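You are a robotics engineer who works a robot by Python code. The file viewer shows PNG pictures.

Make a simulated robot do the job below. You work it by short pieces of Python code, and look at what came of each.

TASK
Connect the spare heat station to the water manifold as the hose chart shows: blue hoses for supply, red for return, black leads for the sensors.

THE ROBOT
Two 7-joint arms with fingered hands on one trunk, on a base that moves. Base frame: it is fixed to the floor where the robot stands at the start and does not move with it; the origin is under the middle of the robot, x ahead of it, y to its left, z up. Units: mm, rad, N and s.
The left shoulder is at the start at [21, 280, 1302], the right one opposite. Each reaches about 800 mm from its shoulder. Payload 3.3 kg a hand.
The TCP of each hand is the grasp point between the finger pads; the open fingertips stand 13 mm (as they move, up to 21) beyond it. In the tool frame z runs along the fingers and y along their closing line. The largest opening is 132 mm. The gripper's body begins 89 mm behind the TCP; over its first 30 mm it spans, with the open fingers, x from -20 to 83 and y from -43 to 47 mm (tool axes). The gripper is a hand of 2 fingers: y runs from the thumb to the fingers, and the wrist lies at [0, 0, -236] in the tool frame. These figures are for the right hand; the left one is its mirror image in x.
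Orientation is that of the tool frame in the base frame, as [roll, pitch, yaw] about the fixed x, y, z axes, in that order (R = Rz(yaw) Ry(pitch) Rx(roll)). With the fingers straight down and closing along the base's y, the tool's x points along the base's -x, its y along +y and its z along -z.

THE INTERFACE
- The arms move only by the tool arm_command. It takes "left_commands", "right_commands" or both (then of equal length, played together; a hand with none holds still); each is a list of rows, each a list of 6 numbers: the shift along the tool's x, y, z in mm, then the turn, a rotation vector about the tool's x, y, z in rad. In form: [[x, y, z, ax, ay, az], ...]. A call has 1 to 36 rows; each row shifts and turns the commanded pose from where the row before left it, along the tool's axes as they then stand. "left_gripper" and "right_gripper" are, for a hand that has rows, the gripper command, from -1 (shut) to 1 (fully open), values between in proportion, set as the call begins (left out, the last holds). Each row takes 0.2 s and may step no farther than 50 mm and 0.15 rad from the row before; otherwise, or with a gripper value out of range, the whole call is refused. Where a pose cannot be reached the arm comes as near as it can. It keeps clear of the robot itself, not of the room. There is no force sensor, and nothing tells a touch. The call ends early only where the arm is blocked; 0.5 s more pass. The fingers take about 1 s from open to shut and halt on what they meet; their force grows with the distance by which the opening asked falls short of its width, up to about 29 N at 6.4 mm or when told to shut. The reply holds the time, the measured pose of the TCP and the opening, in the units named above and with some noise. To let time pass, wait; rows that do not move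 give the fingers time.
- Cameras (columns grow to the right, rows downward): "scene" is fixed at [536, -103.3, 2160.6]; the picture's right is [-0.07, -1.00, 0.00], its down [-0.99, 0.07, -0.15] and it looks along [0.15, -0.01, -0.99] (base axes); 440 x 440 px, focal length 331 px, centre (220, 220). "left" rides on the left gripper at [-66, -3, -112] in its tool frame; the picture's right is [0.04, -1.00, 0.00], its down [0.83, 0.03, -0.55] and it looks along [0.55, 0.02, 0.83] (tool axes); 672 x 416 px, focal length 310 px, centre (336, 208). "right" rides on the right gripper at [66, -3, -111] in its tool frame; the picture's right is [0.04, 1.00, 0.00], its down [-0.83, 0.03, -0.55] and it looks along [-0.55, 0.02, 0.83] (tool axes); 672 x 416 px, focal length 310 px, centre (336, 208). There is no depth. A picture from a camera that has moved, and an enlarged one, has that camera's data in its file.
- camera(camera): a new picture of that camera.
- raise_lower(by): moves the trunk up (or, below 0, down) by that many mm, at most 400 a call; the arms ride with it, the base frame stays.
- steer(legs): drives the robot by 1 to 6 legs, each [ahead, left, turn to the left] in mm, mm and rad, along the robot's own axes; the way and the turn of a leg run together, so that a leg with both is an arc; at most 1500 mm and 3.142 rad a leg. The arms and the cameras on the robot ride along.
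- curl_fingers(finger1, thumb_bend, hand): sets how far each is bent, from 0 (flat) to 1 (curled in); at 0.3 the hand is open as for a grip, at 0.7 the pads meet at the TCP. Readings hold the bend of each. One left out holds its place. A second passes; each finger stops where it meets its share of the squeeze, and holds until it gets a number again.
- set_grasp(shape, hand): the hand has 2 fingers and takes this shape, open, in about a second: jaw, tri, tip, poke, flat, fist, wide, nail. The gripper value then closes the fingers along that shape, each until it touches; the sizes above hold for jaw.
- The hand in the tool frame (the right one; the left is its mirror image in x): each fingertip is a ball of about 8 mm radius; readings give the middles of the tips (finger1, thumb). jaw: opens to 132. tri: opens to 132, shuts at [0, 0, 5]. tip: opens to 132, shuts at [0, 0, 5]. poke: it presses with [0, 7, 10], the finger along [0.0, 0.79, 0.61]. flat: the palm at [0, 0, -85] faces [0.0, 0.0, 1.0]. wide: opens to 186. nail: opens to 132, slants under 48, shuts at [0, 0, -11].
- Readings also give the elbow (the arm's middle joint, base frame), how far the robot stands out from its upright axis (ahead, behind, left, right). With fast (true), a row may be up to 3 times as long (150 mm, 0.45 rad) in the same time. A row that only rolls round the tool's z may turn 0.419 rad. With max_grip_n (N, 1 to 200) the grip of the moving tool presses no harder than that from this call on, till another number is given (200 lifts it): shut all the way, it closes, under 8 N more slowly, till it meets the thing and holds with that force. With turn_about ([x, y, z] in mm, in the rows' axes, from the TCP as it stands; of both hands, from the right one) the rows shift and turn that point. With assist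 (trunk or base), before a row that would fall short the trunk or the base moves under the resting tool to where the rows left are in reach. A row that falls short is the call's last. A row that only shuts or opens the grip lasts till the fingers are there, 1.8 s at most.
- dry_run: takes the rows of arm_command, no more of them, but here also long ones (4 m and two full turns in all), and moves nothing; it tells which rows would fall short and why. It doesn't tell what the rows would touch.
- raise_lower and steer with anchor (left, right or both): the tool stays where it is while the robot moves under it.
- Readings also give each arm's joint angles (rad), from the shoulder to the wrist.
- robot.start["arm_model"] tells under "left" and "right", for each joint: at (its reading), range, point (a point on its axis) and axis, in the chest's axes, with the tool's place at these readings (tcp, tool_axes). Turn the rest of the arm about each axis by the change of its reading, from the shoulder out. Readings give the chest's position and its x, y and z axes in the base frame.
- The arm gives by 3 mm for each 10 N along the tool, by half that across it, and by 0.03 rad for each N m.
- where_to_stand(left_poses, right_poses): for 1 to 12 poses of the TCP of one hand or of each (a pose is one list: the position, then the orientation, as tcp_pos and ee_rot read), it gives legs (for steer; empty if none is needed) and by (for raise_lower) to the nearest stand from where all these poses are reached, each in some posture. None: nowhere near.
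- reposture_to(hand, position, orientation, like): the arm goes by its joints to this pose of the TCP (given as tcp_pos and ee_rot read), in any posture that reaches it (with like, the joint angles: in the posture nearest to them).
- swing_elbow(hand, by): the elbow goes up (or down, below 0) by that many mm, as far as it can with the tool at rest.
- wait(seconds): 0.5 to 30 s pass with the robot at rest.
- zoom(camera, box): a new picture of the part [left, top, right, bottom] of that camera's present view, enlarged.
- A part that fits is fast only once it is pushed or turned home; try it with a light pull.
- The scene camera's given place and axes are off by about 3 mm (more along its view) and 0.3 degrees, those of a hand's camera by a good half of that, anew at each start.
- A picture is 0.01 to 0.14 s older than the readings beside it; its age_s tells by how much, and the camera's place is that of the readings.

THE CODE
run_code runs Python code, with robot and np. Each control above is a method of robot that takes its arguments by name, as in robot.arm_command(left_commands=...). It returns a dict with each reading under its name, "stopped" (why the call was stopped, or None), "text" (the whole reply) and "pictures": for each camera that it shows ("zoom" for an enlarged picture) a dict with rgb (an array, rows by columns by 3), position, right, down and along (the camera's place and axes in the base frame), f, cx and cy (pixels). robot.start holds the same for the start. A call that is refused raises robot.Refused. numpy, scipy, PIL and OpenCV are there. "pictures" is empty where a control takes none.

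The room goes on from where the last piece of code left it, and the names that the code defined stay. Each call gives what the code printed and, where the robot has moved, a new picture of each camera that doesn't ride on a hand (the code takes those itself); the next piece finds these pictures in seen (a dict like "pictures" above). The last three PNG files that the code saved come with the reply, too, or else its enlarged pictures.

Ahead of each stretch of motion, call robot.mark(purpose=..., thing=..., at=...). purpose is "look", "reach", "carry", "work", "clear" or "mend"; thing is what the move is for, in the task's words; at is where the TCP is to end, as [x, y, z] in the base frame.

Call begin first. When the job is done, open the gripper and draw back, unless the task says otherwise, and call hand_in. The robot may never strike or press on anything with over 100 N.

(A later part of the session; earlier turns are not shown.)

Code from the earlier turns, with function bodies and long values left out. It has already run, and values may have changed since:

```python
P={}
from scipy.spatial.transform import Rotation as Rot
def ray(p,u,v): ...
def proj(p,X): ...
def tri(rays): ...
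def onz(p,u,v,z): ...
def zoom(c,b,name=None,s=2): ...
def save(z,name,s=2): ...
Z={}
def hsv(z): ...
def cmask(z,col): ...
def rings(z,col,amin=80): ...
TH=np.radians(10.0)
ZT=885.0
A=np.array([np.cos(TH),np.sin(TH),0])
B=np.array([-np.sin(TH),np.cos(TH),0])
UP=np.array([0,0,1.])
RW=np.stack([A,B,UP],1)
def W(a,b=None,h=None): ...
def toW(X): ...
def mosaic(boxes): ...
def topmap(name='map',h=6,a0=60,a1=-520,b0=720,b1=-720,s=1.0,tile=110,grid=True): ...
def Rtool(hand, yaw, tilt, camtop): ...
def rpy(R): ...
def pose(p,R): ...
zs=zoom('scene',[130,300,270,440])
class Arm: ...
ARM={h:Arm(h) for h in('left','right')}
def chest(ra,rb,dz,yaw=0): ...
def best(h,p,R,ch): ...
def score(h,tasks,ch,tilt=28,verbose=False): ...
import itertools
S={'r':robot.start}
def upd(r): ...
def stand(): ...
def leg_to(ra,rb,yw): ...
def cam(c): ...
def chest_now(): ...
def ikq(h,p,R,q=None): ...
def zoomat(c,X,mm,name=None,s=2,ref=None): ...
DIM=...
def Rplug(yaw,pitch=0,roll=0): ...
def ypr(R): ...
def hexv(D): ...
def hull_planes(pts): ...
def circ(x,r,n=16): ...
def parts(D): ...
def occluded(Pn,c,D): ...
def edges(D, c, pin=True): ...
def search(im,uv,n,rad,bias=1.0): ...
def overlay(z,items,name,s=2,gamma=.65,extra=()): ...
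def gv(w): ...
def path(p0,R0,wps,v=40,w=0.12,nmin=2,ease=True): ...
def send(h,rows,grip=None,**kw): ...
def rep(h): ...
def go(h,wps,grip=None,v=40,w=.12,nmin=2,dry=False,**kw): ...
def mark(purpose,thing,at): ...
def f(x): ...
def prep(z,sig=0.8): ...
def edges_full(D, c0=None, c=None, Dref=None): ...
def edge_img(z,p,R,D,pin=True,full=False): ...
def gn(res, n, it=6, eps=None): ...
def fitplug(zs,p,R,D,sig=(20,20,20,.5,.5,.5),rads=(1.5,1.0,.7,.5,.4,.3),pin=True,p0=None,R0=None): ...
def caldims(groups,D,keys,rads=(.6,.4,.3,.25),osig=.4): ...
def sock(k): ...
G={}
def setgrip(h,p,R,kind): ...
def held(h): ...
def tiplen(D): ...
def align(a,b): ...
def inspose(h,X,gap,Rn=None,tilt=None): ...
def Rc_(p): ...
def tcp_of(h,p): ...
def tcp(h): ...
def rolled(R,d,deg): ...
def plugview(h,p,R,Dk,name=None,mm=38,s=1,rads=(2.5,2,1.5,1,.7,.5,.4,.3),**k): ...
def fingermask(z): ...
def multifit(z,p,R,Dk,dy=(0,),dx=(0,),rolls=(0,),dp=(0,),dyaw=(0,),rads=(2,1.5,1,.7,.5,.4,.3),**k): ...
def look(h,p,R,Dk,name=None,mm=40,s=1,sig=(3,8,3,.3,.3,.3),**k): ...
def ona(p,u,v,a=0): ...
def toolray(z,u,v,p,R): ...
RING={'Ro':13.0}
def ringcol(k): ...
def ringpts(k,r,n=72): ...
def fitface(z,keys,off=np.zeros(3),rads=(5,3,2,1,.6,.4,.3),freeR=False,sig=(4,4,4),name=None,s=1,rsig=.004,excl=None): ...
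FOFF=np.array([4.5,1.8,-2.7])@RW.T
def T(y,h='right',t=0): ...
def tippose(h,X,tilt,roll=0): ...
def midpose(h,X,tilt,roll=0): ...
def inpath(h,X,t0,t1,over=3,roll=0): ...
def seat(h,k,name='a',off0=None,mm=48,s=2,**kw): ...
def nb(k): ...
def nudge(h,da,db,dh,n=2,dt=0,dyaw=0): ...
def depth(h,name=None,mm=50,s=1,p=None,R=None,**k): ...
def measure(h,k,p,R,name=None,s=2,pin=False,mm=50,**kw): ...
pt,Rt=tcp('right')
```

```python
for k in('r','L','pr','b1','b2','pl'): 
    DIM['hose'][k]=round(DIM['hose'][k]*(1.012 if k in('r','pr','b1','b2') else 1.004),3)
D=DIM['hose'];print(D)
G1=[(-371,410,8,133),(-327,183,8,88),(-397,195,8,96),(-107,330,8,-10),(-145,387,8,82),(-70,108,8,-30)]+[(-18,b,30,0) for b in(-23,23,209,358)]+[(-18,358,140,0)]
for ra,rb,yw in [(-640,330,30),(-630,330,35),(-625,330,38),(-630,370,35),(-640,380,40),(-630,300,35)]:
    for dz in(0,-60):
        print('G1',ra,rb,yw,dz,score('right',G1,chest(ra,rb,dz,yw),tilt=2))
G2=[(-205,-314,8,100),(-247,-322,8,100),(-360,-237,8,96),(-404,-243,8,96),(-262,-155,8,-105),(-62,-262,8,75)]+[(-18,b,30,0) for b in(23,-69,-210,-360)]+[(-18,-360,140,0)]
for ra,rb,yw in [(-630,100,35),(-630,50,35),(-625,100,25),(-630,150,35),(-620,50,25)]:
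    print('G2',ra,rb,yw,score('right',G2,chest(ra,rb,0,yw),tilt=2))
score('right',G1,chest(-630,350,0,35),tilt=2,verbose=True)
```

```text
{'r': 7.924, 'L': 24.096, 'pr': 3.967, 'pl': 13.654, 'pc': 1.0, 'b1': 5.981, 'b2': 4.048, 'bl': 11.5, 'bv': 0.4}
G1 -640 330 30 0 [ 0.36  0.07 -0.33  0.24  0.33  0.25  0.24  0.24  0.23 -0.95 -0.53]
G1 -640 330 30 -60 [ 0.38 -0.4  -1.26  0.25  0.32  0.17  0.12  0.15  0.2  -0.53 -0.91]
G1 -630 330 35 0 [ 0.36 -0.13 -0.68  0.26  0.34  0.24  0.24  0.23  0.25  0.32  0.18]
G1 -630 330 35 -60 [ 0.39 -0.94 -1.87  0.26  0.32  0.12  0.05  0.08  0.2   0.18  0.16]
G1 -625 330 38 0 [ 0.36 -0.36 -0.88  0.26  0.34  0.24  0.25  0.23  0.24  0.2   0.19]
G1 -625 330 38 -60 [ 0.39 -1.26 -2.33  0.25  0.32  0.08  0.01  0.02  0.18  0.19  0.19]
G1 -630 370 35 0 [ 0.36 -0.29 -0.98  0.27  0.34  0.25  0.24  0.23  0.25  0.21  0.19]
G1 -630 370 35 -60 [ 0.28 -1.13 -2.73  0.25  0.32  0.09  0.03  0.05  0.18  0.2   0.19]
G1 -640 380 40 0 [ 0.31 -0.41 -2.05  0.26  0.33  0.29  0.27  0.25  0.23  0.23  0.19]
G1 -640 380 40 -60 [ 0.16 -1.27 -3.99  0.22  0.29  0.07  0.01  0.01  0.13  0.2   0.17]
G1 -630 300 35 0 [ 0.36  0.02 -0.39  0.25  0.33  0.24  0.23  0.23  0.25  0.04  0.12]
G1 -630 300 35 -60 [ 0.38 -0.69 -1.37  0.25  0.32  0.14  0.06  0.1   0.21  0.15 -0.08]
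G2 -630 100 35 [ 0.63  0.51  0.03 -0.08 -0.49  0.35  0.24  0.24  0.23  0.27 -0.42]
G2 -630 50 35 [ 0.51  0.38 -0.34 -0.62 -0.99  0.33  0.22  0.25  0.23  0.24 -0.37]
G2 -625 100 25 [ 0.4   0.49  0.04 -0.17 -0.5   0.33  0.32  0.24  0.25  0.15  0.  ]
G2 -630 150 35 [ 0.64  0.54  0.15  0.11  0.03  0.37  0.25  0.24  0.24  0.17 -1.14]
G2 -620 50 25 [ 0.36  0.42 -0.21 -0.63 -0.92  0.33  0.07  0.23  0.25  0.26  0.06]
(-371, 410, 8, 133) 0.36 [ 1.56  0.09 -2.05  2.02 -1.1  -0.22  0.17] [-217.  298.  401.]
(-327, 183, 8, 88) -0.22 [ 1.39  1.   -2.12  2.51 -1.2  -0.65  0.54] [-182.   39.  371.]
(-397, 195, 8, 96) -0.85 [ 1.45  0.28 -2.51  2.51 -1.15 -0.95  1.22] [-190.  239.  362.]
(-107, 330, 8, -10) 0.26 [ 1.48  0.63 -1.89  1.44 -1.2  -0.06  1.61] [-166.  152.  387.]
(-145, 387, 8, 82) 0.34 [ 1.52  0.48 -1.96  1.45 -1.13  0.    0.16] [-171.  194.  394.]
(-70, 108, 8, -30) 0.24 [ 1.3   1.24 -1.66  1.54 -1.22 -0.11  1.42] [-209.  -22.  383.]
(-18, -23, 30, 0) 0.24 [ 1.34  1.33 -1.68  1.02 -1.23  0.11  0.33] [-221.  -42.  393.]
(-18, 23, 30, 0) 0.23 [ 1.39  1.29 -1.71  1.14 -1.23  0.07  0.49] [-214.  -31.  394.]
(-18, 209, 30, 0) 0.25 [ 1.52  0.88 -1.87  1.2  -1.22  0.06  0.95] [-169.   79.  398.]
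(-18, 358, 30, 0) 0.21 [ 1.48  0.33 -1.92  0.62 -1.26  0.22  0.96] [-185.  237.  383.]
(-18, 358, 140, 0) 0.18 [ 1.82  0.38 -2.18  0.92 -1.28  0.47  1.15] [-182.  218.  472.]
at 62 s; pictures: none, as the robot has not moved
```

```python
def sc2(h,tasks,ch,tilt=2):
    c,Rc=ch;ms=[]
    for (a,b,hh,yaw) in tasks:
        R=Rtool(h,yaw,tilt,False);p=W(a,b,hh)
        q,e,m,ps=ARM[h].ik(Rc.T@(p-c),Rc.T@R,np.array([1.3,0.7,-1.8,1.3,-1.0,0,0.5]),it=25)
        ms.append(min(m,(q[3]-.4)) if e<2 else -e/100)
    return np.array(ms)
for ra,yw,dz in[(-630,35,80),(-625,40,80),(-625,40,120),(-620,30,60),(-615,45,140),(-630,35,40)]:
    ch=chest(ra,300,dz,yw);sh=toW(ch[0]+ch[1]@[17,-280,0]);sb=sh[1]
    print(ra,yw,dz,'shoulder',sh.round())
    print(' insS',sc2('right',[(-16,sb+d,30,0) for d in(-300,-240,-180,0,180,240,280)],ch))
    print(' insT',sc2('right',[(-16,sb+d,140,0) for d in(-300,-240,-180,0,180,240,280)],ch))
    print(' p400',sc2('right',[(-397,sb+d,-3,96) for d in(-200,-100,0,100,200,300)],ch))
    print(' p330',sc2('right',[(-330,sb+d,-3,90) for d in(-200,-100,0,100,200,300)],ch))
```

```text
-630 35 80 shoulder [-455.   80.  496.]
 insS [-0.26  0.01  0.3   0.42  0.14 -0.08 -1.48]
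 insT [-0.08  0.18  0.16  0.2   0.23  0.22  0.06]
 p400 [0.35 0.26 0.17 0.25 0.32 0.32]
 p330 [0.45 0.34 0.27 0.35 0.37 0.36]
-625 40 80 shoulder [-432.   96.  496.]
 insS [-0.04  0.33  0.58  0.45  0.35  0.08 -0.17]
 insT [0.   0.17 0.16 0.17 0.23 0.22 0.22]
 p400 [0.33 0.24 0.15 0.23 0.31 0.32]
 p330 [0.37 0.31 0.23 0.3  0.36 0.36]
-625 40 120 shoulder [-432.   96.  536.]
 insS [-0.24  0.13  0.42  0.54  0.21 -0.01 -1.37]
 insT [0.05 0.37 0.34 0.27 0.27 0.25 0.13]
 p400 [0.44 0.4  0.32 0.41 0.36 0.35]
 p330 [0.48 0.46 0.39 0.47 0.43 0.41]
-620 30 60 shoulder [-465.   66.  476.]
 insS [-0.26 -0.01  0.24  0.37  0.13 -0.25 -1.55]
 insT [-0.44  0.11  0.13  0.19  0.22  0.22 -0.19]
 p400 [0.32 0.19 0.1  0.18 0.31 0.31]
 p330 [0.48 0.29 0.21 0.29 0.35 0.35]
-615 45 140 shoulder [-405.  114.  556.]
 insS [-0.04  0.38  0.6   0.64  0.4   0.03 -0.5 ]
 insT [0.48 0.63 0.54 0.33 0.29 0.27 0.26]
 p400 [0.46 0.49 0.4  0.48 0.39 0.38]
 p330 [0.48 0.51 0.43 0.51 0.48 0.44]
-630 35 40 shoulder [-455.   80.  456.]
 insS [-0.13  0.1   0.41  0.34  0.29  0.08 -0.66]
 insT [-0.38  0.04  0.02  0.13  0.21  0.19  0.1 ]
 p400 [0.11 0.11 0.01 0.08 0.31 0.32]
 p330 [0.37 0.21 0.12 0.19 0.34 0.35]
at 62 s; pictures: none, as the robot has not moved
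```

```python
zc=zoom('scene',[120,270,230,380],'a');save(zs,'b')
overlay(P['h1'],[],'c',gamma=.6);
```

```text
at 62 s; pictures: a.png, b.png, c.png
```

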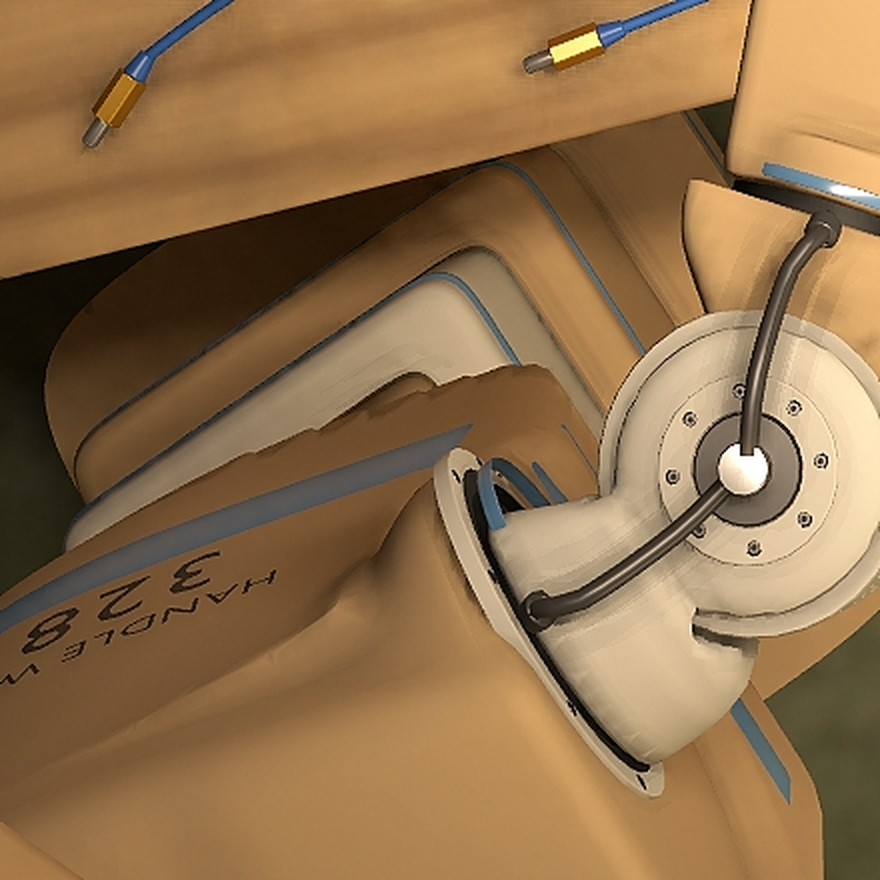

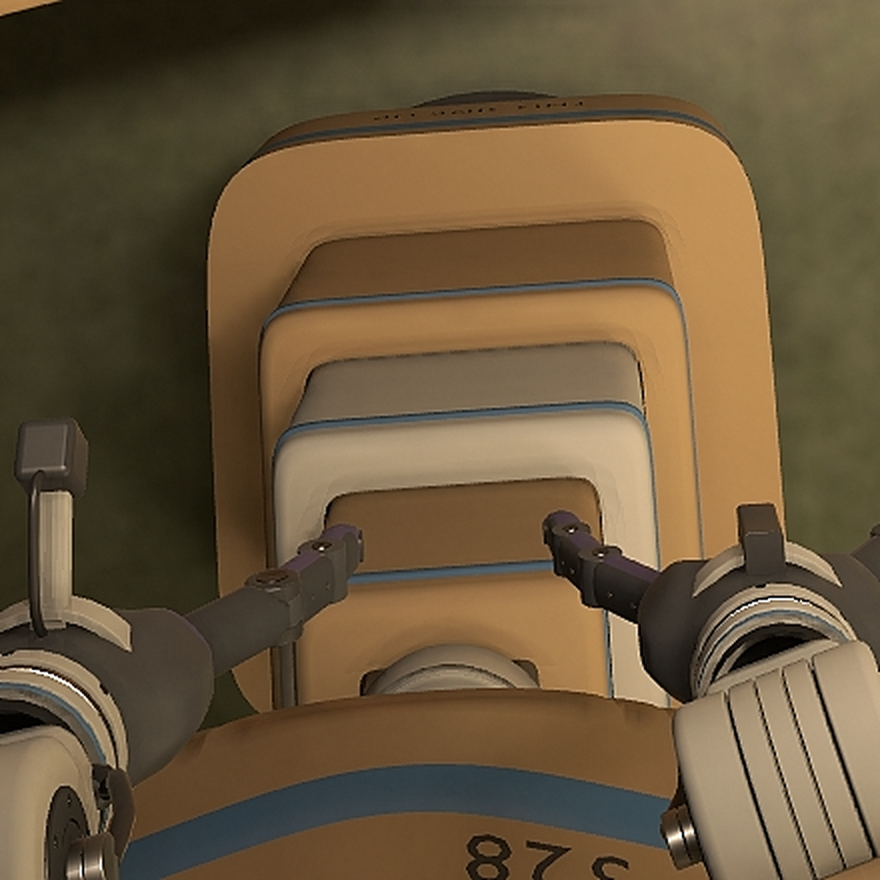

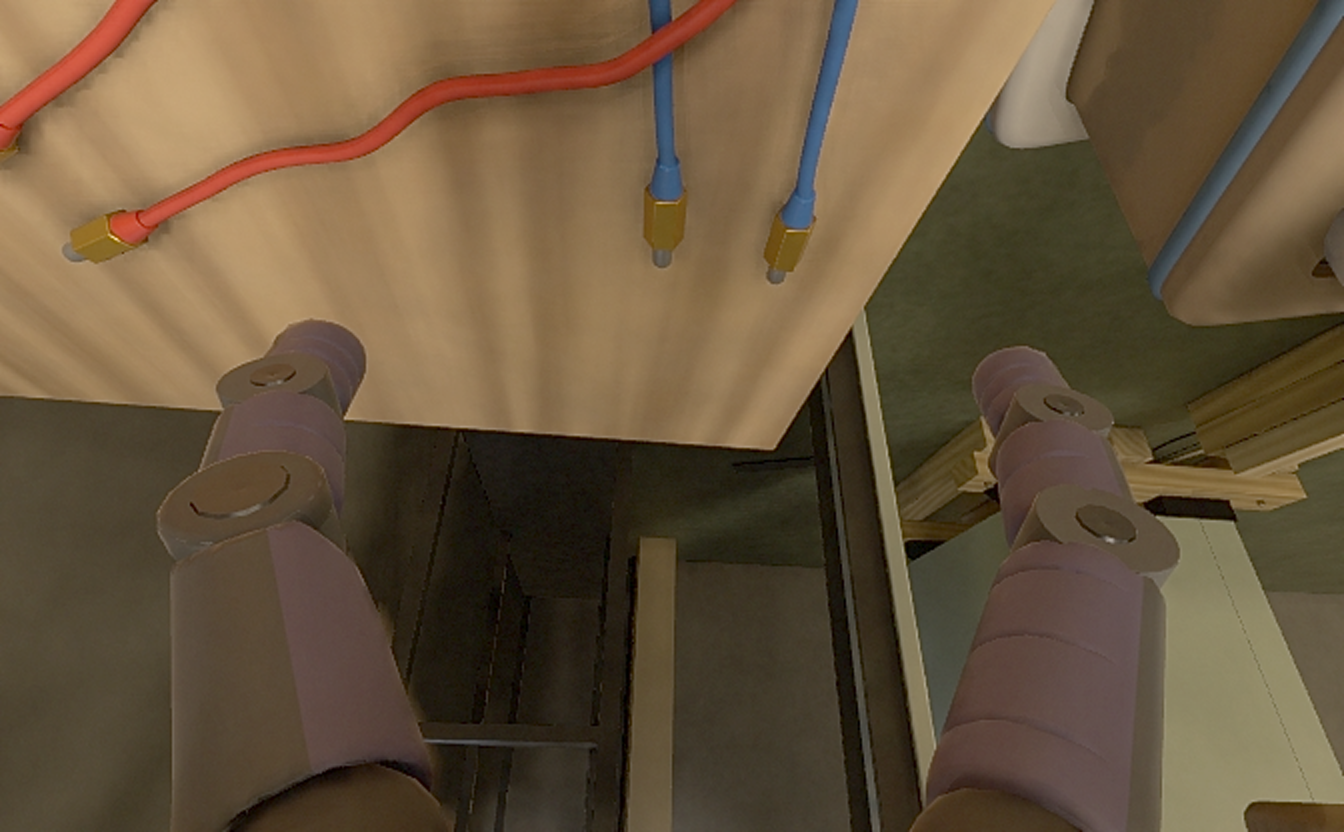

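```python
def robray(z,u,v,xyt):
    o,d=ray(z,u/2,v/2);Rz=Rot.from_euler('z',xyt[2]).as_matrix();return Rz.T@(o-[xyt[0],xyt[1],0]),Rz.T@d
s0=[3.5,-3.7,.002];s1=[224.3,148,.532]
for nm,a,b in[('step1 R',(674,286),(508,163)),('step1 L',(266,319),(78,455)),('step2 R',(638,410),(448,275)),('step2 L',(280,437),(70,526)),('step3 foot R',(592,481),(420,374)),('step2 foot R',(634,346),(488,249))]:
    print(nm,tri([robray(zs,*a,s0),robray(zc,*b,s1)]))
print('step3 top L',tri([robray(P['h1'],1155,285,s1),robray(P['left'],670,290,s0)]))
print('step2 top L',tri([robray(P['h1'],990,122,s1),robray(zs,280,437,s0)]))
```

```text
step1 R (array([ 155.34, -160.87,  459.29]), [1.8, 1.8])
step1 L (array([156.47, 155.63, 469.91]), [3.9, 3.9])
step2 R (array([ 121.  , -124.02,  658.97]), [3.0, 3.0])
step2 L (array([124.68, 118.14, 668.95]), [5.3, 5.3])
step3 foot R (array([ 86.86, -89.06, 691.46]), [2.3, 2.3])
step2 foot R (array([ 118.89, -125.56,  484.78]), [1.4, 1.4])
step3 top L (array([ 86.24,  88.29, 838.42]), [2.8, 2.8])
step2 top L (array([118.42, 127.17, 640.99]), [4.5, 4.5])
at 62 s; pictures: none, as the robot has not moved
```

```python
def preimage(p,R,new):
    x,y,t=S['r']['robot x, y, heading'];g=W(new[0],new[1],0);g[2]=0;dth=TH+np.radians(new[2])-t
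    Rz=Rot.from_euler('z',-dth).as_matrix()
    return np.array([x,y,0])+Rz@(p-g),Rz@R
pt,Rt=tcp('right')
mark('clear','blue hose in S1',pt+[0,0,100])
send('right',[[0]*6],grip=30,max_grip_n=12)
upd(robot.raise_lower(by=100));rep('right')
new=(-615,320,38)
mark('reach','blue hose',W(-368,406,-5))
ph,Rh=preimage(W(-368,406,60),T(133),new);print(toW(ph))
pt,Rt=tcp('right')
wps=[(W(-170,200,120),T(45,t=5)),(ph,Rh)]
go('right',wps,v=45,w=.14,dry=True)
```

```text
right tcpW [-28.89  71.01 128.65] w 28.1 q [ 1.2   0.87 -1.2   0.91 -1.29 -0.3   0.29] t 65.0
[-399.15  394.95   60.  ]
16 every row is in reach
right fingertips at the last pose, as now bent (base frame): [[460.0, 186.0, 956.0], [499.0, 214.0, 956.0]]
at 65 s; pictures: scene
```

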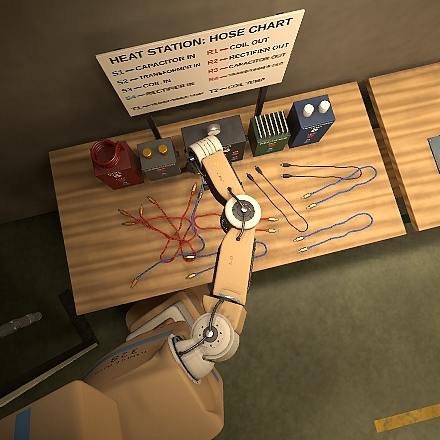

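```python
go('right',wps,v=45,w=.14)
r=upd(robot.steer(legs=[leg_to(*new)]));print(stand());rep('right')
def find(h,p,yaw,kind,name='a',mm=60,s=2):
    Dk=DIM[kind];z=zoomat(h,p,mm);z['mask']=fingermask(z)
    best=[]
    for da,db in itertools.product((-5,0,5),(-5,0,5)):
        try: best.append(fitplug(z,p+RW@[da,db,0],Rplug(yaw),Dk,sig=(10,10,1.5,.3,.15,.3),rads=(3,2,1.5,1,.7,.5,.4),p0=p))
        except Exception as e: pass
    p_,R_,q=max(best,key=lambda o:o[2])
    p_,R_,q=fitplug(z,p_,R_,Dk,sig=(10,10,3,.5,.2,.3),rads=(.7,.5,.4,.3))
    print('found',toW(p_),ypr(R_),'q',q)
    if name: overlay(z,[(p_,R_,Dk)],name,s=s)
    return p_,R_,q
pp,Rp,q=find('right',W(-369,411,4),133,'hose',s=1)
save(cam('right'),'b')
```

```text
rows 16 err [-3.86  0.97 -0.2 ] [-0.11 -0.18 -0.08]
right tcpW [-403.02  395.92   59.8 ] w 28.1 q [ 1.33  0.01 -1.99  1.83 -1.22 -0.35  0.15] t 68.6
(np.float64(-613.8143391142432), np.float64(323.7055561737314), np.float64(37.44090543683216))
right tcpW [-370.59  402.12   59.54] w 28.1 q [ 1.33  0.01 -1.99  1.83 -1.22 -0.35  0.15] t 70.4
found [-366.4   410.95    3.46] [133.31  -0.02  -3.1 ] q 0.65
at 70 s; pictures: scene, a.png, b.png
```

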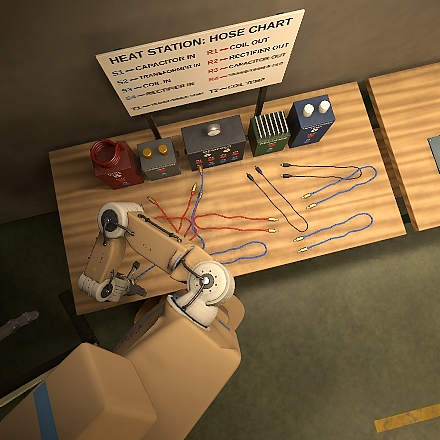

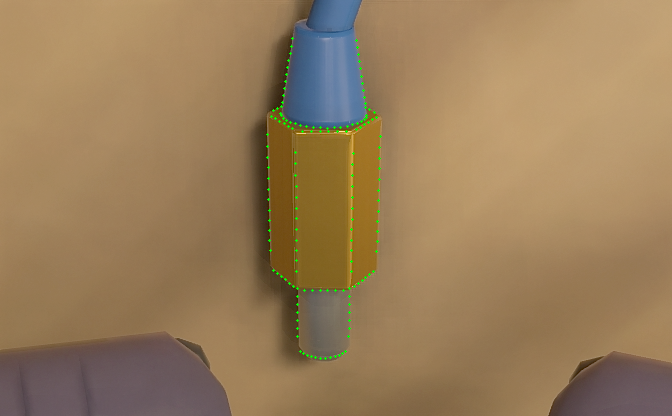

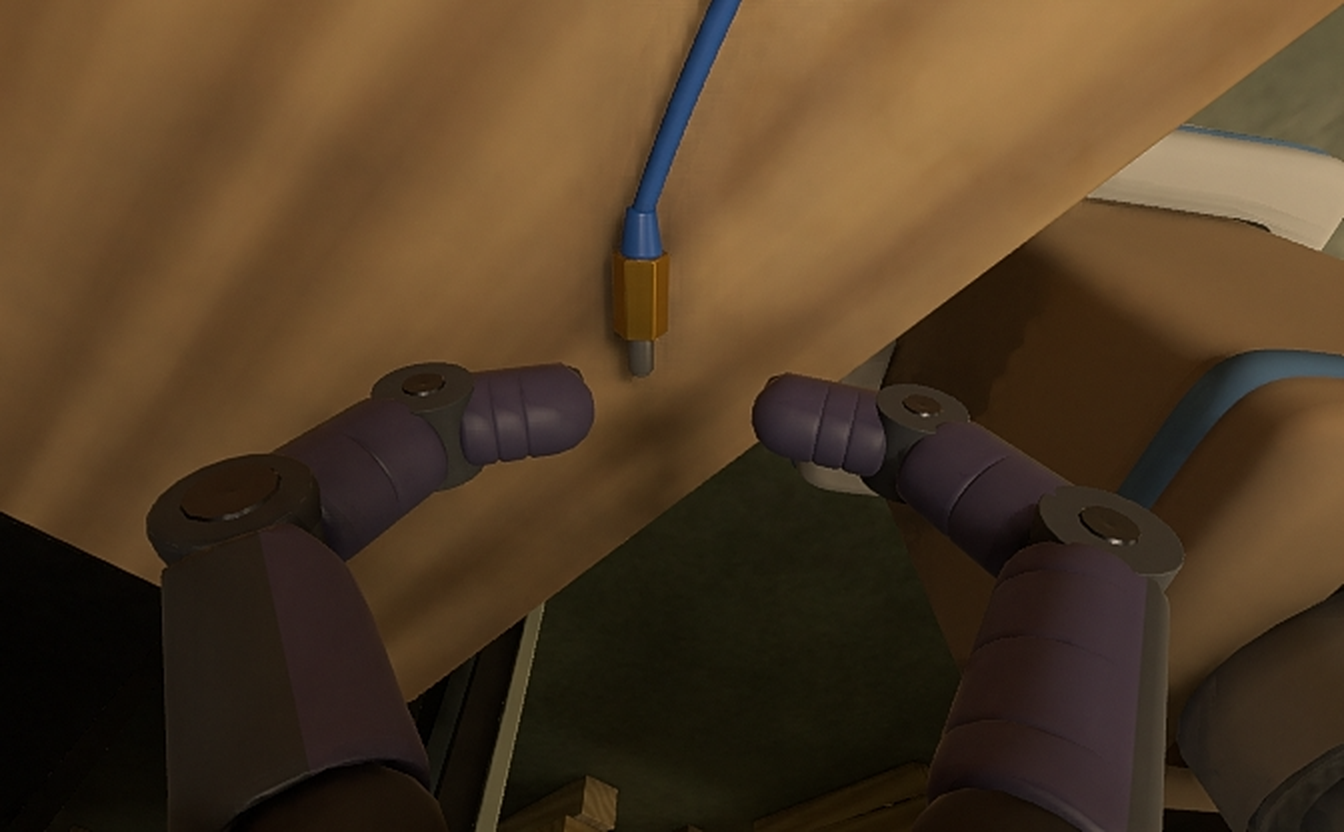

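```python
def graspose(h,p,R,back=5.0,tilt=0,side=0,hz=-8.0):
    yaw=ypr(R)[0];Rg=T(yaw,h,tilt);Ry=Rplug(yaw)
    c=p+Ry@[-back,side,0];c[2]=ZT+hz+11
    return c-Rg@[0,-0.5,-11.0],Rg
def grab(h,p,R,kind,force=20,name='a',s=1):
    send(h,[[0]*6]*2,grip=0,max_grip_n=force)
    pt,Rt=tcp(h);l=Rt.T@(p-pt);l[1]=-0.7
    p,R,q=look(h,pt+Rt@l,R,DIM[kind],name,s=s,mm=48,dy=(-1.5,0,1.5),dyaw=(-3,3));setgrip(h,p,R,kind);rep(h)
    return p,R,q
pg,Rg=graspose('right',pp,Rp)
go('right',[(pg+[0,0,14],Rg,22),(pg,Rg,8)])
pp,Rp,q=look('right',pp,Rp,D,None,mm=48,dy=(-1.5,1.5))
pp,Rp,q=grab('right',pp,Rp,'hose',s=2)
```

```text
rows 6 err [-0.86  0.99  0.58] [ 0.02 -0.05 -0.11]
right tcpW [-364.2   407.96   -7.42] w 28.7 q [ 1.19 -0.   -2.08  1.57 -1.06 -0.39 -0.09] t 71.7
plug [-365.48  411.25    3.58] [133.32  -0.15  -2.91] q 0.65 in tool [ -3.27  -1.33 -11.01]
plug [-366.52  410.32    3.74] [134.3   -0.33   1.7 ] q 0.65 in tool [ -3.64   0.   -11.16]
right tcpW [-364.01  407.68   -7.42] w 14.2 q [ 1.19  0.   -2.09  1.58 -1.06 -0.39 -0.09] t 72.6
at 73 s; pictures: scene, a.png
```

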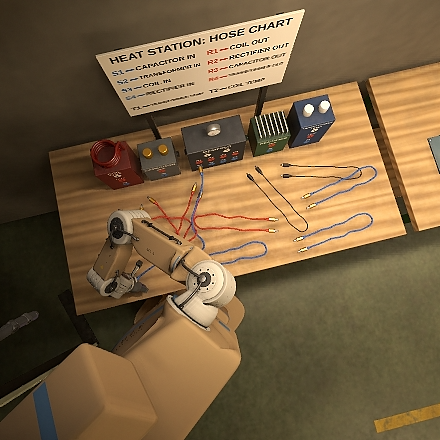

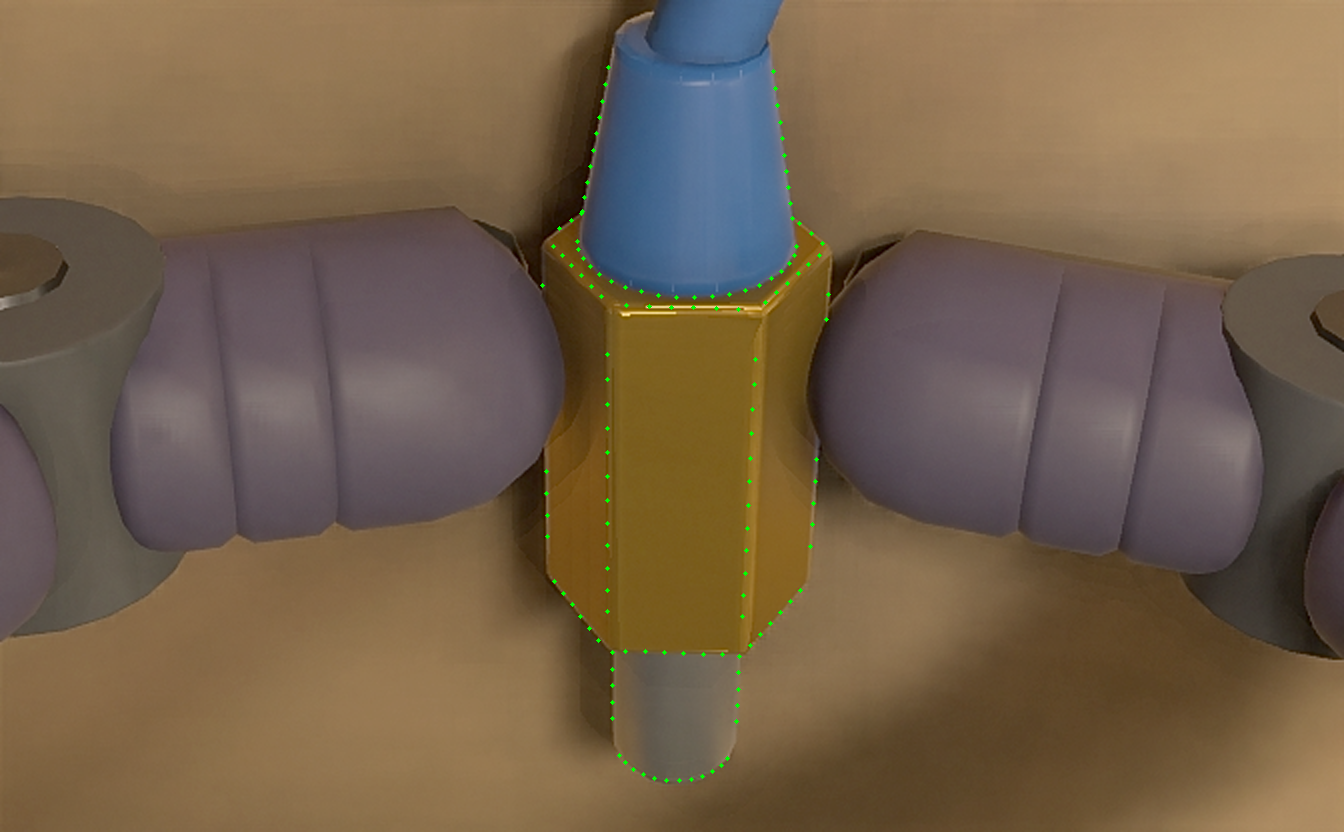

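```python
mark('carry','blue hose to CAPACITOR IN',sock('capIN')-A*12)
pt,Rt=tcp('right')
go('right',[(pt+[0,0,25]+A*6,T(129))],v=10)
def relook(h,name='a',s=1,**k):
    kw=dict(dy=(-1,1),dx=(0,-2),dp=(0,10),rolls=(0,-25,25));kw.update(k)
    p,R,q=look(h,*held(h),DIM[G[h]['kind']],name,s=s,mm=52,**kw);setgrip(h,p,R,G[h]['kind']);print('fingers',S['r'][h+'_fingertips']);return p,R,q
pp,Rp,q=relook('right',s=2)
```

```text
rows 5 err [ 0.45  0.28 -1.  ] [-0.   -0.02  0.4 ]
right tcpW [-357.66  407.97   16.58] w 9.7 q [ 1.23  0.04 -2.04  1.66 -1.12 -0.38  0.01] t 74.3
plug [-359.55  411.92   26.32] [129.81  -0.09  15.58] q 0.66 in tool [-4.24 -1.05 -9.75]
fingers [[0.7, 11.0, -12.8], [-0.8, -14.2, -11.0]]
at 75 s; pictures: scene, a.png
```

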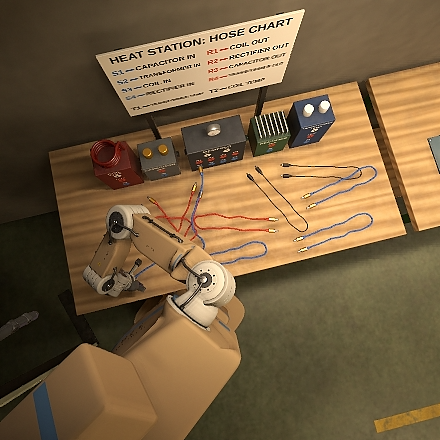

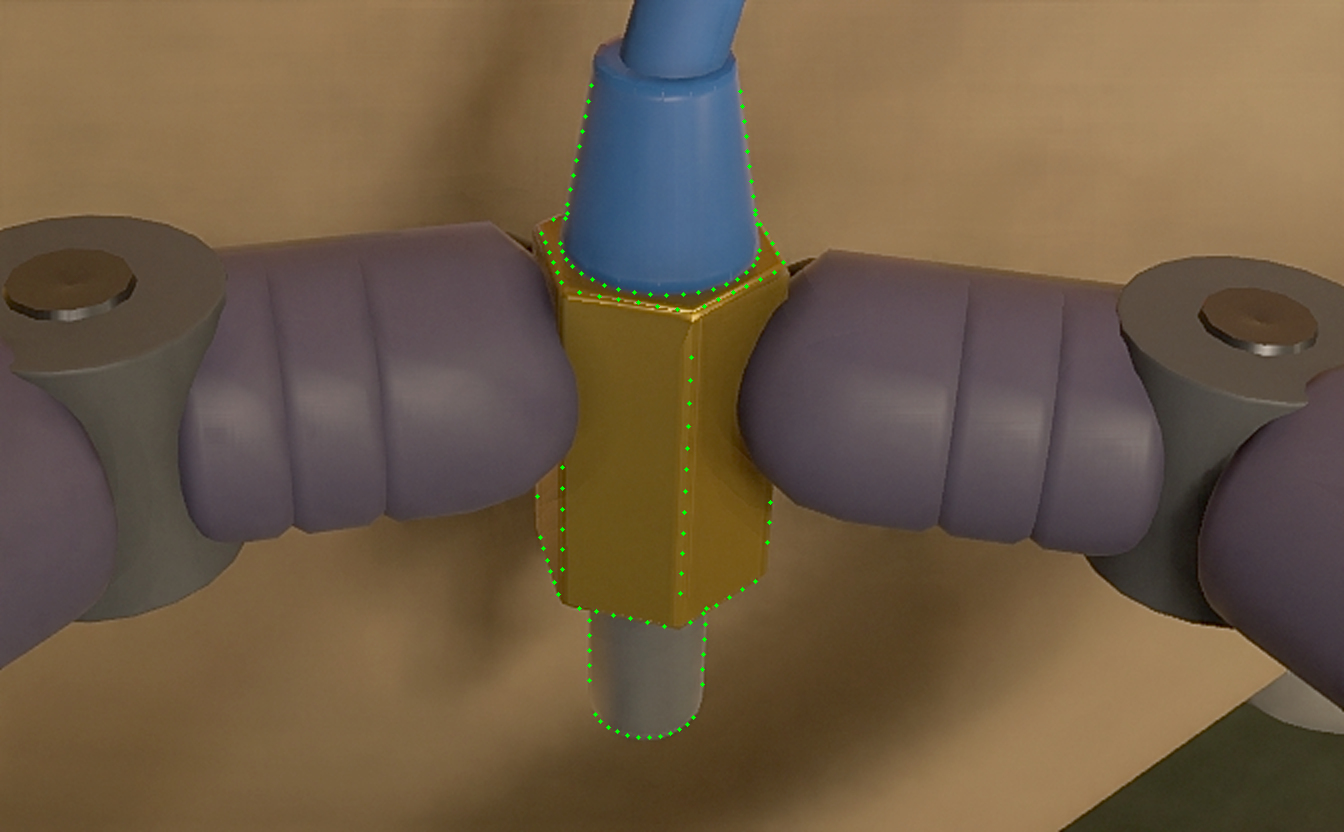

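```python
FOFF=np.array([4.7,0.8,-3.0])@RW.T
pe,Re=tippose('right',sock('capIN')+FOFF-A*11,2)
wps=[(W(-305,395,65),T(85),35),(W(-200,310,80),T(28)),(W(-85,225,50),T(3,t=2),35),(pe,Re,16)]
go('right',wps,v=40,w=.14)
pp,Rp,q=relook('right',None,rolls=(0,-15,15),dyaw=(-5,5))
_=measure('right','capIN',pp,Rp,name='a',pin=True)
save(cam('right'),'b',1)
```

```text
rows 22 err [-0.58 -3.58 -0.95] [ 0.23  0.06 -0.3 ]
right tcpW [-36.46 207.8   25.3 ] w 8.0 q [ 1.23  0.87 -1.81  1.26 -1.   -0.09  1.07] t 80.1
plug [-32.27 207.28  32.32] [-0.24  1.59 -1.61] q 0.62 in tool [-4.42 -0.44 -6.88]
fingers [[0.4, 11.0, -11.2], [-0.1, -13.0, -11.4]]
face capIN off [ 3.89  1.   -3.64] rot [ 0.04 -0.1   0.02] Ro 12.6 n 109 inl 0.97
plug [-32.26 207.28  32.3 ] [-0.25  1.63 -1.72] q 0.59 in tool [-4.44 -0.44 -6.86]
tip-hole [-10.46  -3.34  -3.33] hexfront-hole [-24.11  -3.28  -3.72] gap(on axis) 27.24
at 80 s; pictures: scene, a.png, b.png
```

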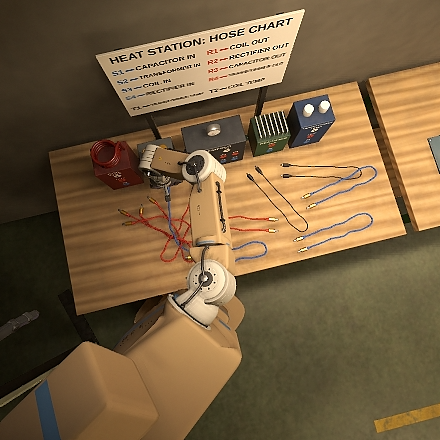

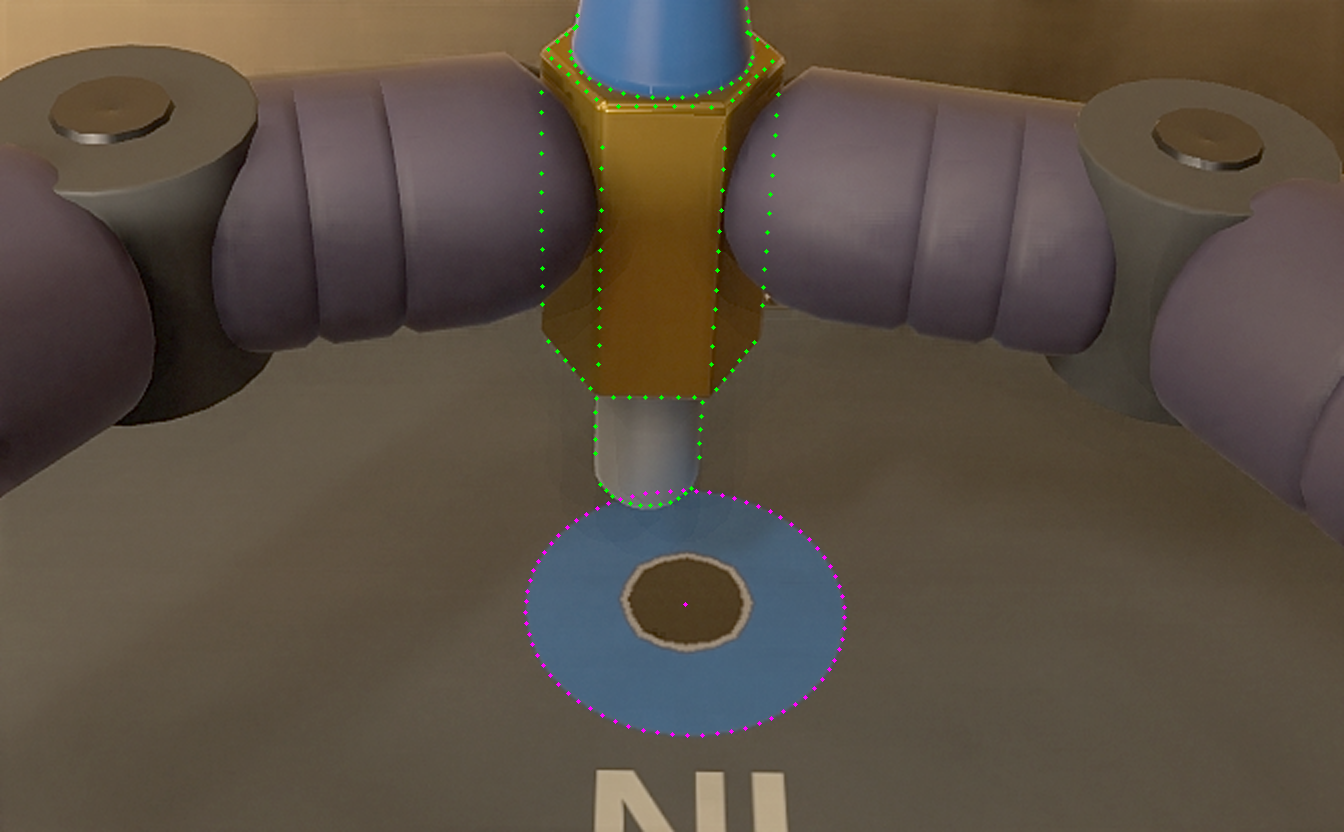

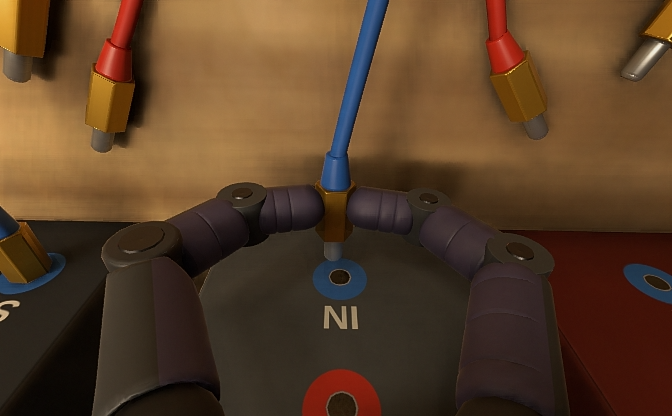

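```python
def lineup(h,gap=1.5,tilt=1.0,roll=0,v=4):
    setgrip(h,*S['plug'],G[h]['kind'])
    pe,Re=tippose(h,S['X']-A*gap,tilt,roll);return go(h,[(pe,Re)],v=v)
mark('work','blue hose into CAPACITOR IN',S['X']-A*16)
lineup('right')
_=measure('right','capIN',*held('right'),name='a',pin=True,s=1)
```

```text
rows 5 err [1.46 0.61 0.38] [ 0.12 -0.1  -0.35]
right tcpW [-26.16 211.59  29.49] w 8.0 q [ 1.24  0.84 -1.81  1.19 -1.02 -0.04  1.03] t 81.3
face capIN off [ 5.82  0.91 -3.91] rot [ 0.03  0.02 -0.07] Ro 12.6 n 118 inl 0.99
plug [-22.82 211.1   37.61] [-0.47 -0.07 -1.04] q 0.63 in tool [-3.51 -0.43 -8.05]
tip-hole [-2.93  0.48  1.49] hexfront-hole [-16.59   0.6    1.51] gap(on axis) 15.36
at 81 s; pictures: scene, a.png
```

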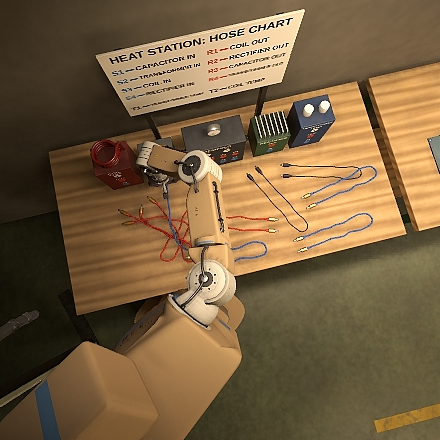

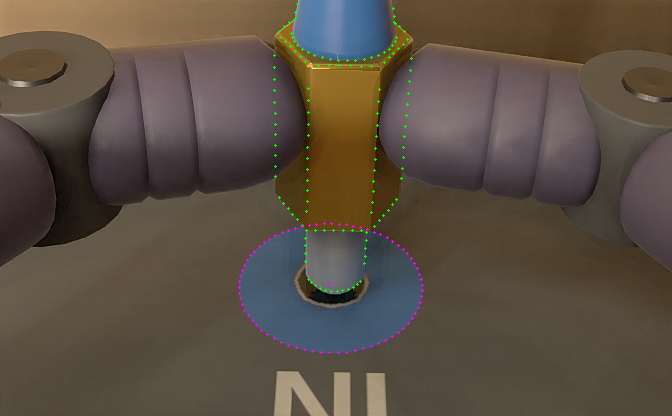

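```python
Z0={'right':-6.6,'left':-6.6}
def measure(h,k,p,R,name=None,s=1,pin=False,mm=50,groove=True,**kw):
    Dk=DIM[G[h]['kind']]
    z=zoomat(h,sock(k)+FOFF+UP*22,95);o=fitface(z,nb(k),FOFF,rads=(4,3,2,1,.6,.4,.3));X=sock(k)+o
    p,R,q=look(h,p,R,Dk,None,mm=mm,pin=pin,**kw);pt,Rt=tcp_of(h,z);c=z['position'];p_fit=p
    if groove:
        d=p-c;l=Rt.T@(p-pt);zt=Z0[h]+l[0]*(Rt.T@R[:,0])[2]/(Rt.T@R[:,0])[0];p=p+d*.85*(zt-l[2])/(Rt.T@d)[2]
    f=p+R[:,0]*Dk['L']/2;t=p+R[:,0]*tiplen(Dk);d=f-c;f2=c+d*(X[2]-c[2])/d[2];S['gap']=float((X-f2)@A)
    print('>> tip-hole',(t-X)@RW,'ypr',ypr(R),'hexfront',(f-X)@RW,'gap(on axis)',round(S['gap'],2),'x in tool',round(float((Rt.T@(p-pt))[0]),2))
    if name:
        z=zoomat(h,(p+X)/2,max(50,np.linalg.norm(p-X)+25));z['mask']=fingermask(z);overlay(z,[(p_fit,R,Dk)],name,s=s,extra=[X+RING['Ro']*ringpts(k,1)[1],X])
    S['plug']=(p,R);S['X']=X;S['q']=q
    return p,R,X
def rel(h,steps):
    # steps: cumulative (da,db,dh,dtilt,dyaw), turning about the pinch point
    pt,Rt=tcp(h);c=np.array([0,0,Z0[h]]);rows=[];p,R=pt,Rt
    for da,db,dh,dt,dy in steps:
        R2=Rot.from_rotvec(-B*np.radians(dt)+UP*np.radians(dy)).as_matrix()@Rt;p2=pt+Rt@c+RW@[da,db,dh]-R2@c
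        rows.append([float(x) for x in np.r_[R.T@(p2-p),Rot.from_matrix(R.T@R2).as_rotvec()]]);p,R=p2,R2
    return rows
def ramp(n,*end): return [tuple(e*(i+1)/n for e in end) for i in range(n)]
_=measure('right','capIN',*S['plug'],pin=True);setgrip('right',*S['plug'],'hose')
send('right',rel('right',ramp(4,9,-0.6,0.1,0,0.4)),grip=0,max_grip_n=25)
_=measure('right','capIN',*held('right'),name='a',dx=(0,-2));rep('right')
```

```text
face capIN off [ 5.83  0.91 -3.93] rot [ 0.03  0.03 -0.07] Ro 12.6 n 118 inl 0.99
plug [-22.82 211.1   37.62] [-0.48 -0.06 -1.11] q 0.62 in tool [-3.5  -0.43 -8.06]
>> tip-hole [-2.05  0.49  0.23] ypr [-0.48 -0.06 -1.11] hexfront [-15.71   0.6    0.25] gap(on axis) 15.51 x in tool -4.38
face capIN off [ 5.02  0.03 -3.89] rot [ 0.04  0.02 -0.07] Ro 12.6 n 112 inl 1.0
plug [-16.86 209.44  36.79] [ 0.47 -1.6  -1.31] q 0.64 in tool [-3.57 -0.39 -7.05]
>> tip-hole [ 4.15  0.13 -0.54] ypr [ 0.47 -1.6  -1.31] hexfront [-9.5   0.02 -0.16] gap(on axis) 9.62 x in tool -3.9
right tcpW [-20.34 209.8   29.69] w 5.8 q [ 1.25  0.81 -1.83  1.11 -1.03 -0.01  0.99] t 82.4
at 82 s; pictures: scene, a.png
```

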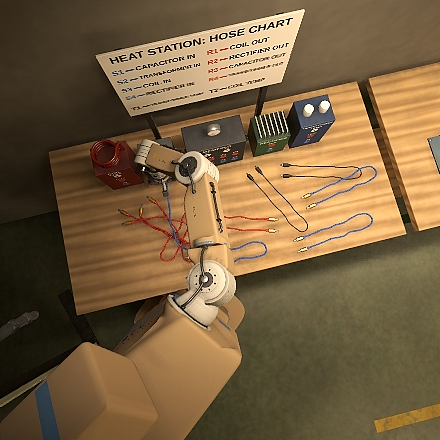

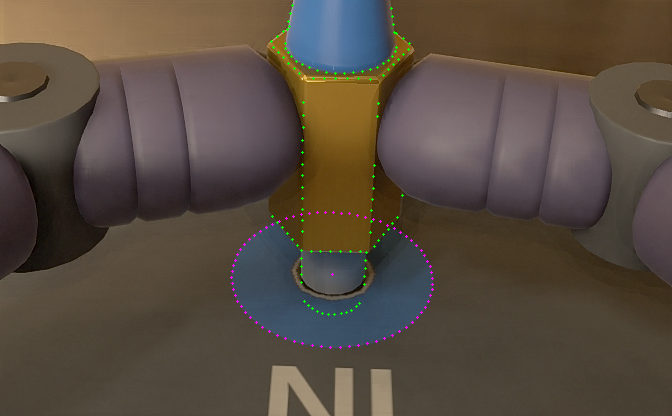

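```python
setgrip('right',*S['plug'],'hose')
send('right',rel('right',ramp(4,7,0.2,0.1,1.5,0)))
_=measure('right','capIN',*held('right'),name='a',dx=(0,-2));rep('right');print(S['r']['chest position'])
```

```text
face capIN off [ 3.58  1.   -3.67] rot [ 0.03 -0.   -0.06] Ro 12.6 n 108 inl 0.99
plug [-13.91 210.39  36.43] [ 0.67 -0.05 -1.06] q 0.62 in tool [-3.27 -0.46 -7.16]
>> tip-hole [ 8.6   0.2  -0.48] ypr [ 0.67 -0.05 -1.06] hexfront [-5.06  0.04 -0.47] gap(on axis) 5.44 x in tool -3.64
right tcpW [-16.96 210.82  29.17] w 5.7 q [ 1.25  0.81 -1.83  1.1  -1.01 -0.02  0.98] t 83.6
[286.8, 92.5, 1400.5]
at 84 s; pictures: scene, a.png
```

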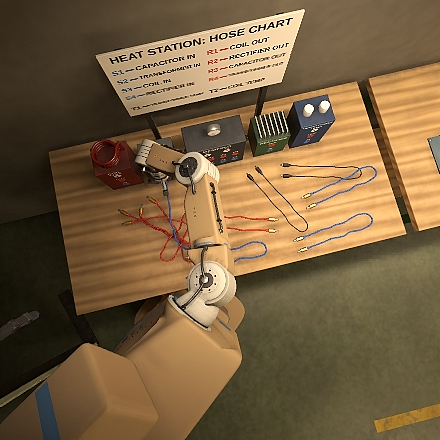

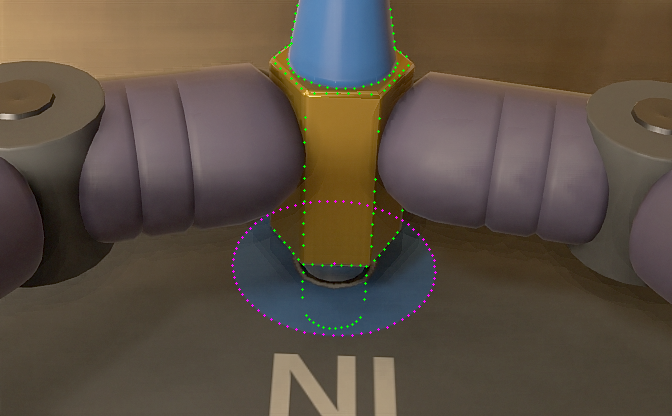

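```python
setgrip('right',*S['plug'],'hose')
send('right',rel('right',ramp(3,7,0.2,0.6,2,0)),grip=0,max_grip_n=200)
_=measure('right','capIN',*held('right'),name='a',dx=(0,-2,-4));rep('right');print(S['r']['chest position'])
```

```text
face capIN off [ 5.8   0.47 -4.41] rot [ 0.1  -0.   -0.05] Ro 12.6 n 95 inl 1.0
plug [ -6.8  209.9   35.73] [ 0.28  0.17 -1.04] q 0.67 in tool [-2.96 -0.53 -7.17]
>> tip-hole [13.56  0.07 -0.4 ] ypr [ 0.28  0.17 -1.04] hexfront [-0.1   0.   -0.44] gap(on axis) 0.48 x in tool -3.38
right tcpW [ -9.29 210.4   28.38] w 5.8 q [ 1.24  0.82 -1.83  1.13 -0.99 -0.06  0.99] t 84.6
[284.6, 91.8, 1400.3]
at 85 s; pictures: scene, a.png
```

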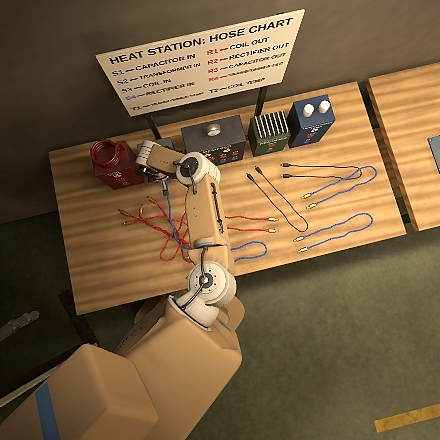

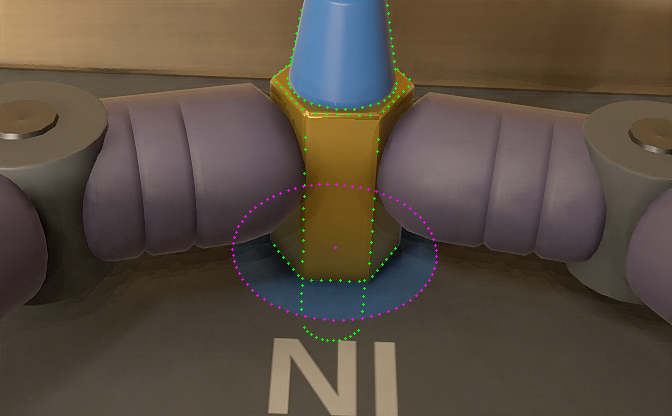

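```python
setgrip('right',*S['plug'],'hose')
send('right',rel('right',ramp(1,1.5,0,0.3,0,0)))
_=measure('right','capIN',*held('right'),dx=(0,-1));rep('right')
overlay(zoomat('right',S['X'],30),[],'a',gamma=.55);
```

```text
face capIN off [ 5.73  0.46 -4.4 ] rot [ 0.09  0.01 -0.05] Ro 12.6 n 97 inl 0.99
plug [ -6.8  209.96  35.77] [ 0.2  -0.01 -0.92] q 0.65 in tool [-2.81 -0.54 -7.16]
>> tip-hole [13.62  0.1  -0.44] ypr [ 0.2  -0.01 -0.92] hexfront [-0.04  0.05 -0.44] gap(on axis) 0.42 x in tool -3.23
right tcpW [ -9.16 210.47  28.44] w 5.8 q [ 1.24  0.81 -1.83  1.11 -0.99 -0.05  0.99] t 85.3
at 85 s; pictures: scene, a.png
```

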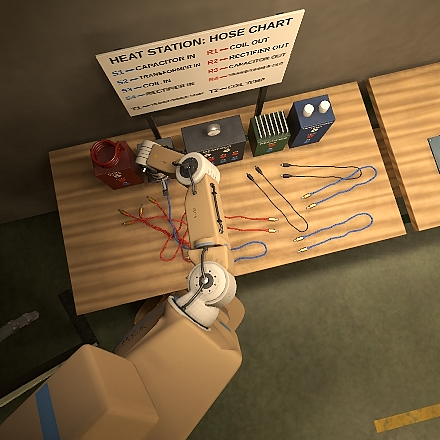

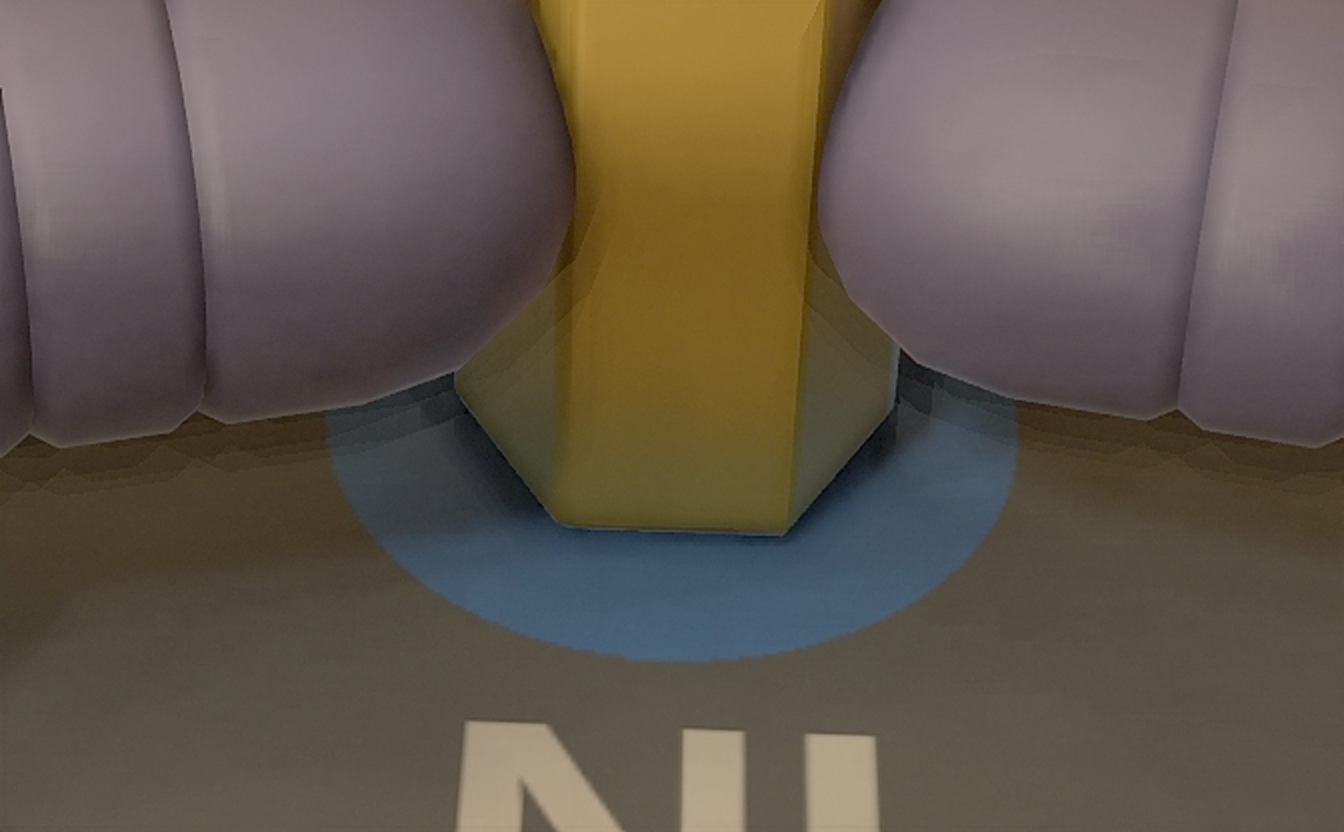

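```python
z=zoomat('right',S['plug'][0],75);overlay(z,[],'a',gamma=.55);pt,Rt=tcp_of('right',z);Z['fj']=z;FJ=(pt,Rt)
```

```text
at 85 s; pictures: a.png
```

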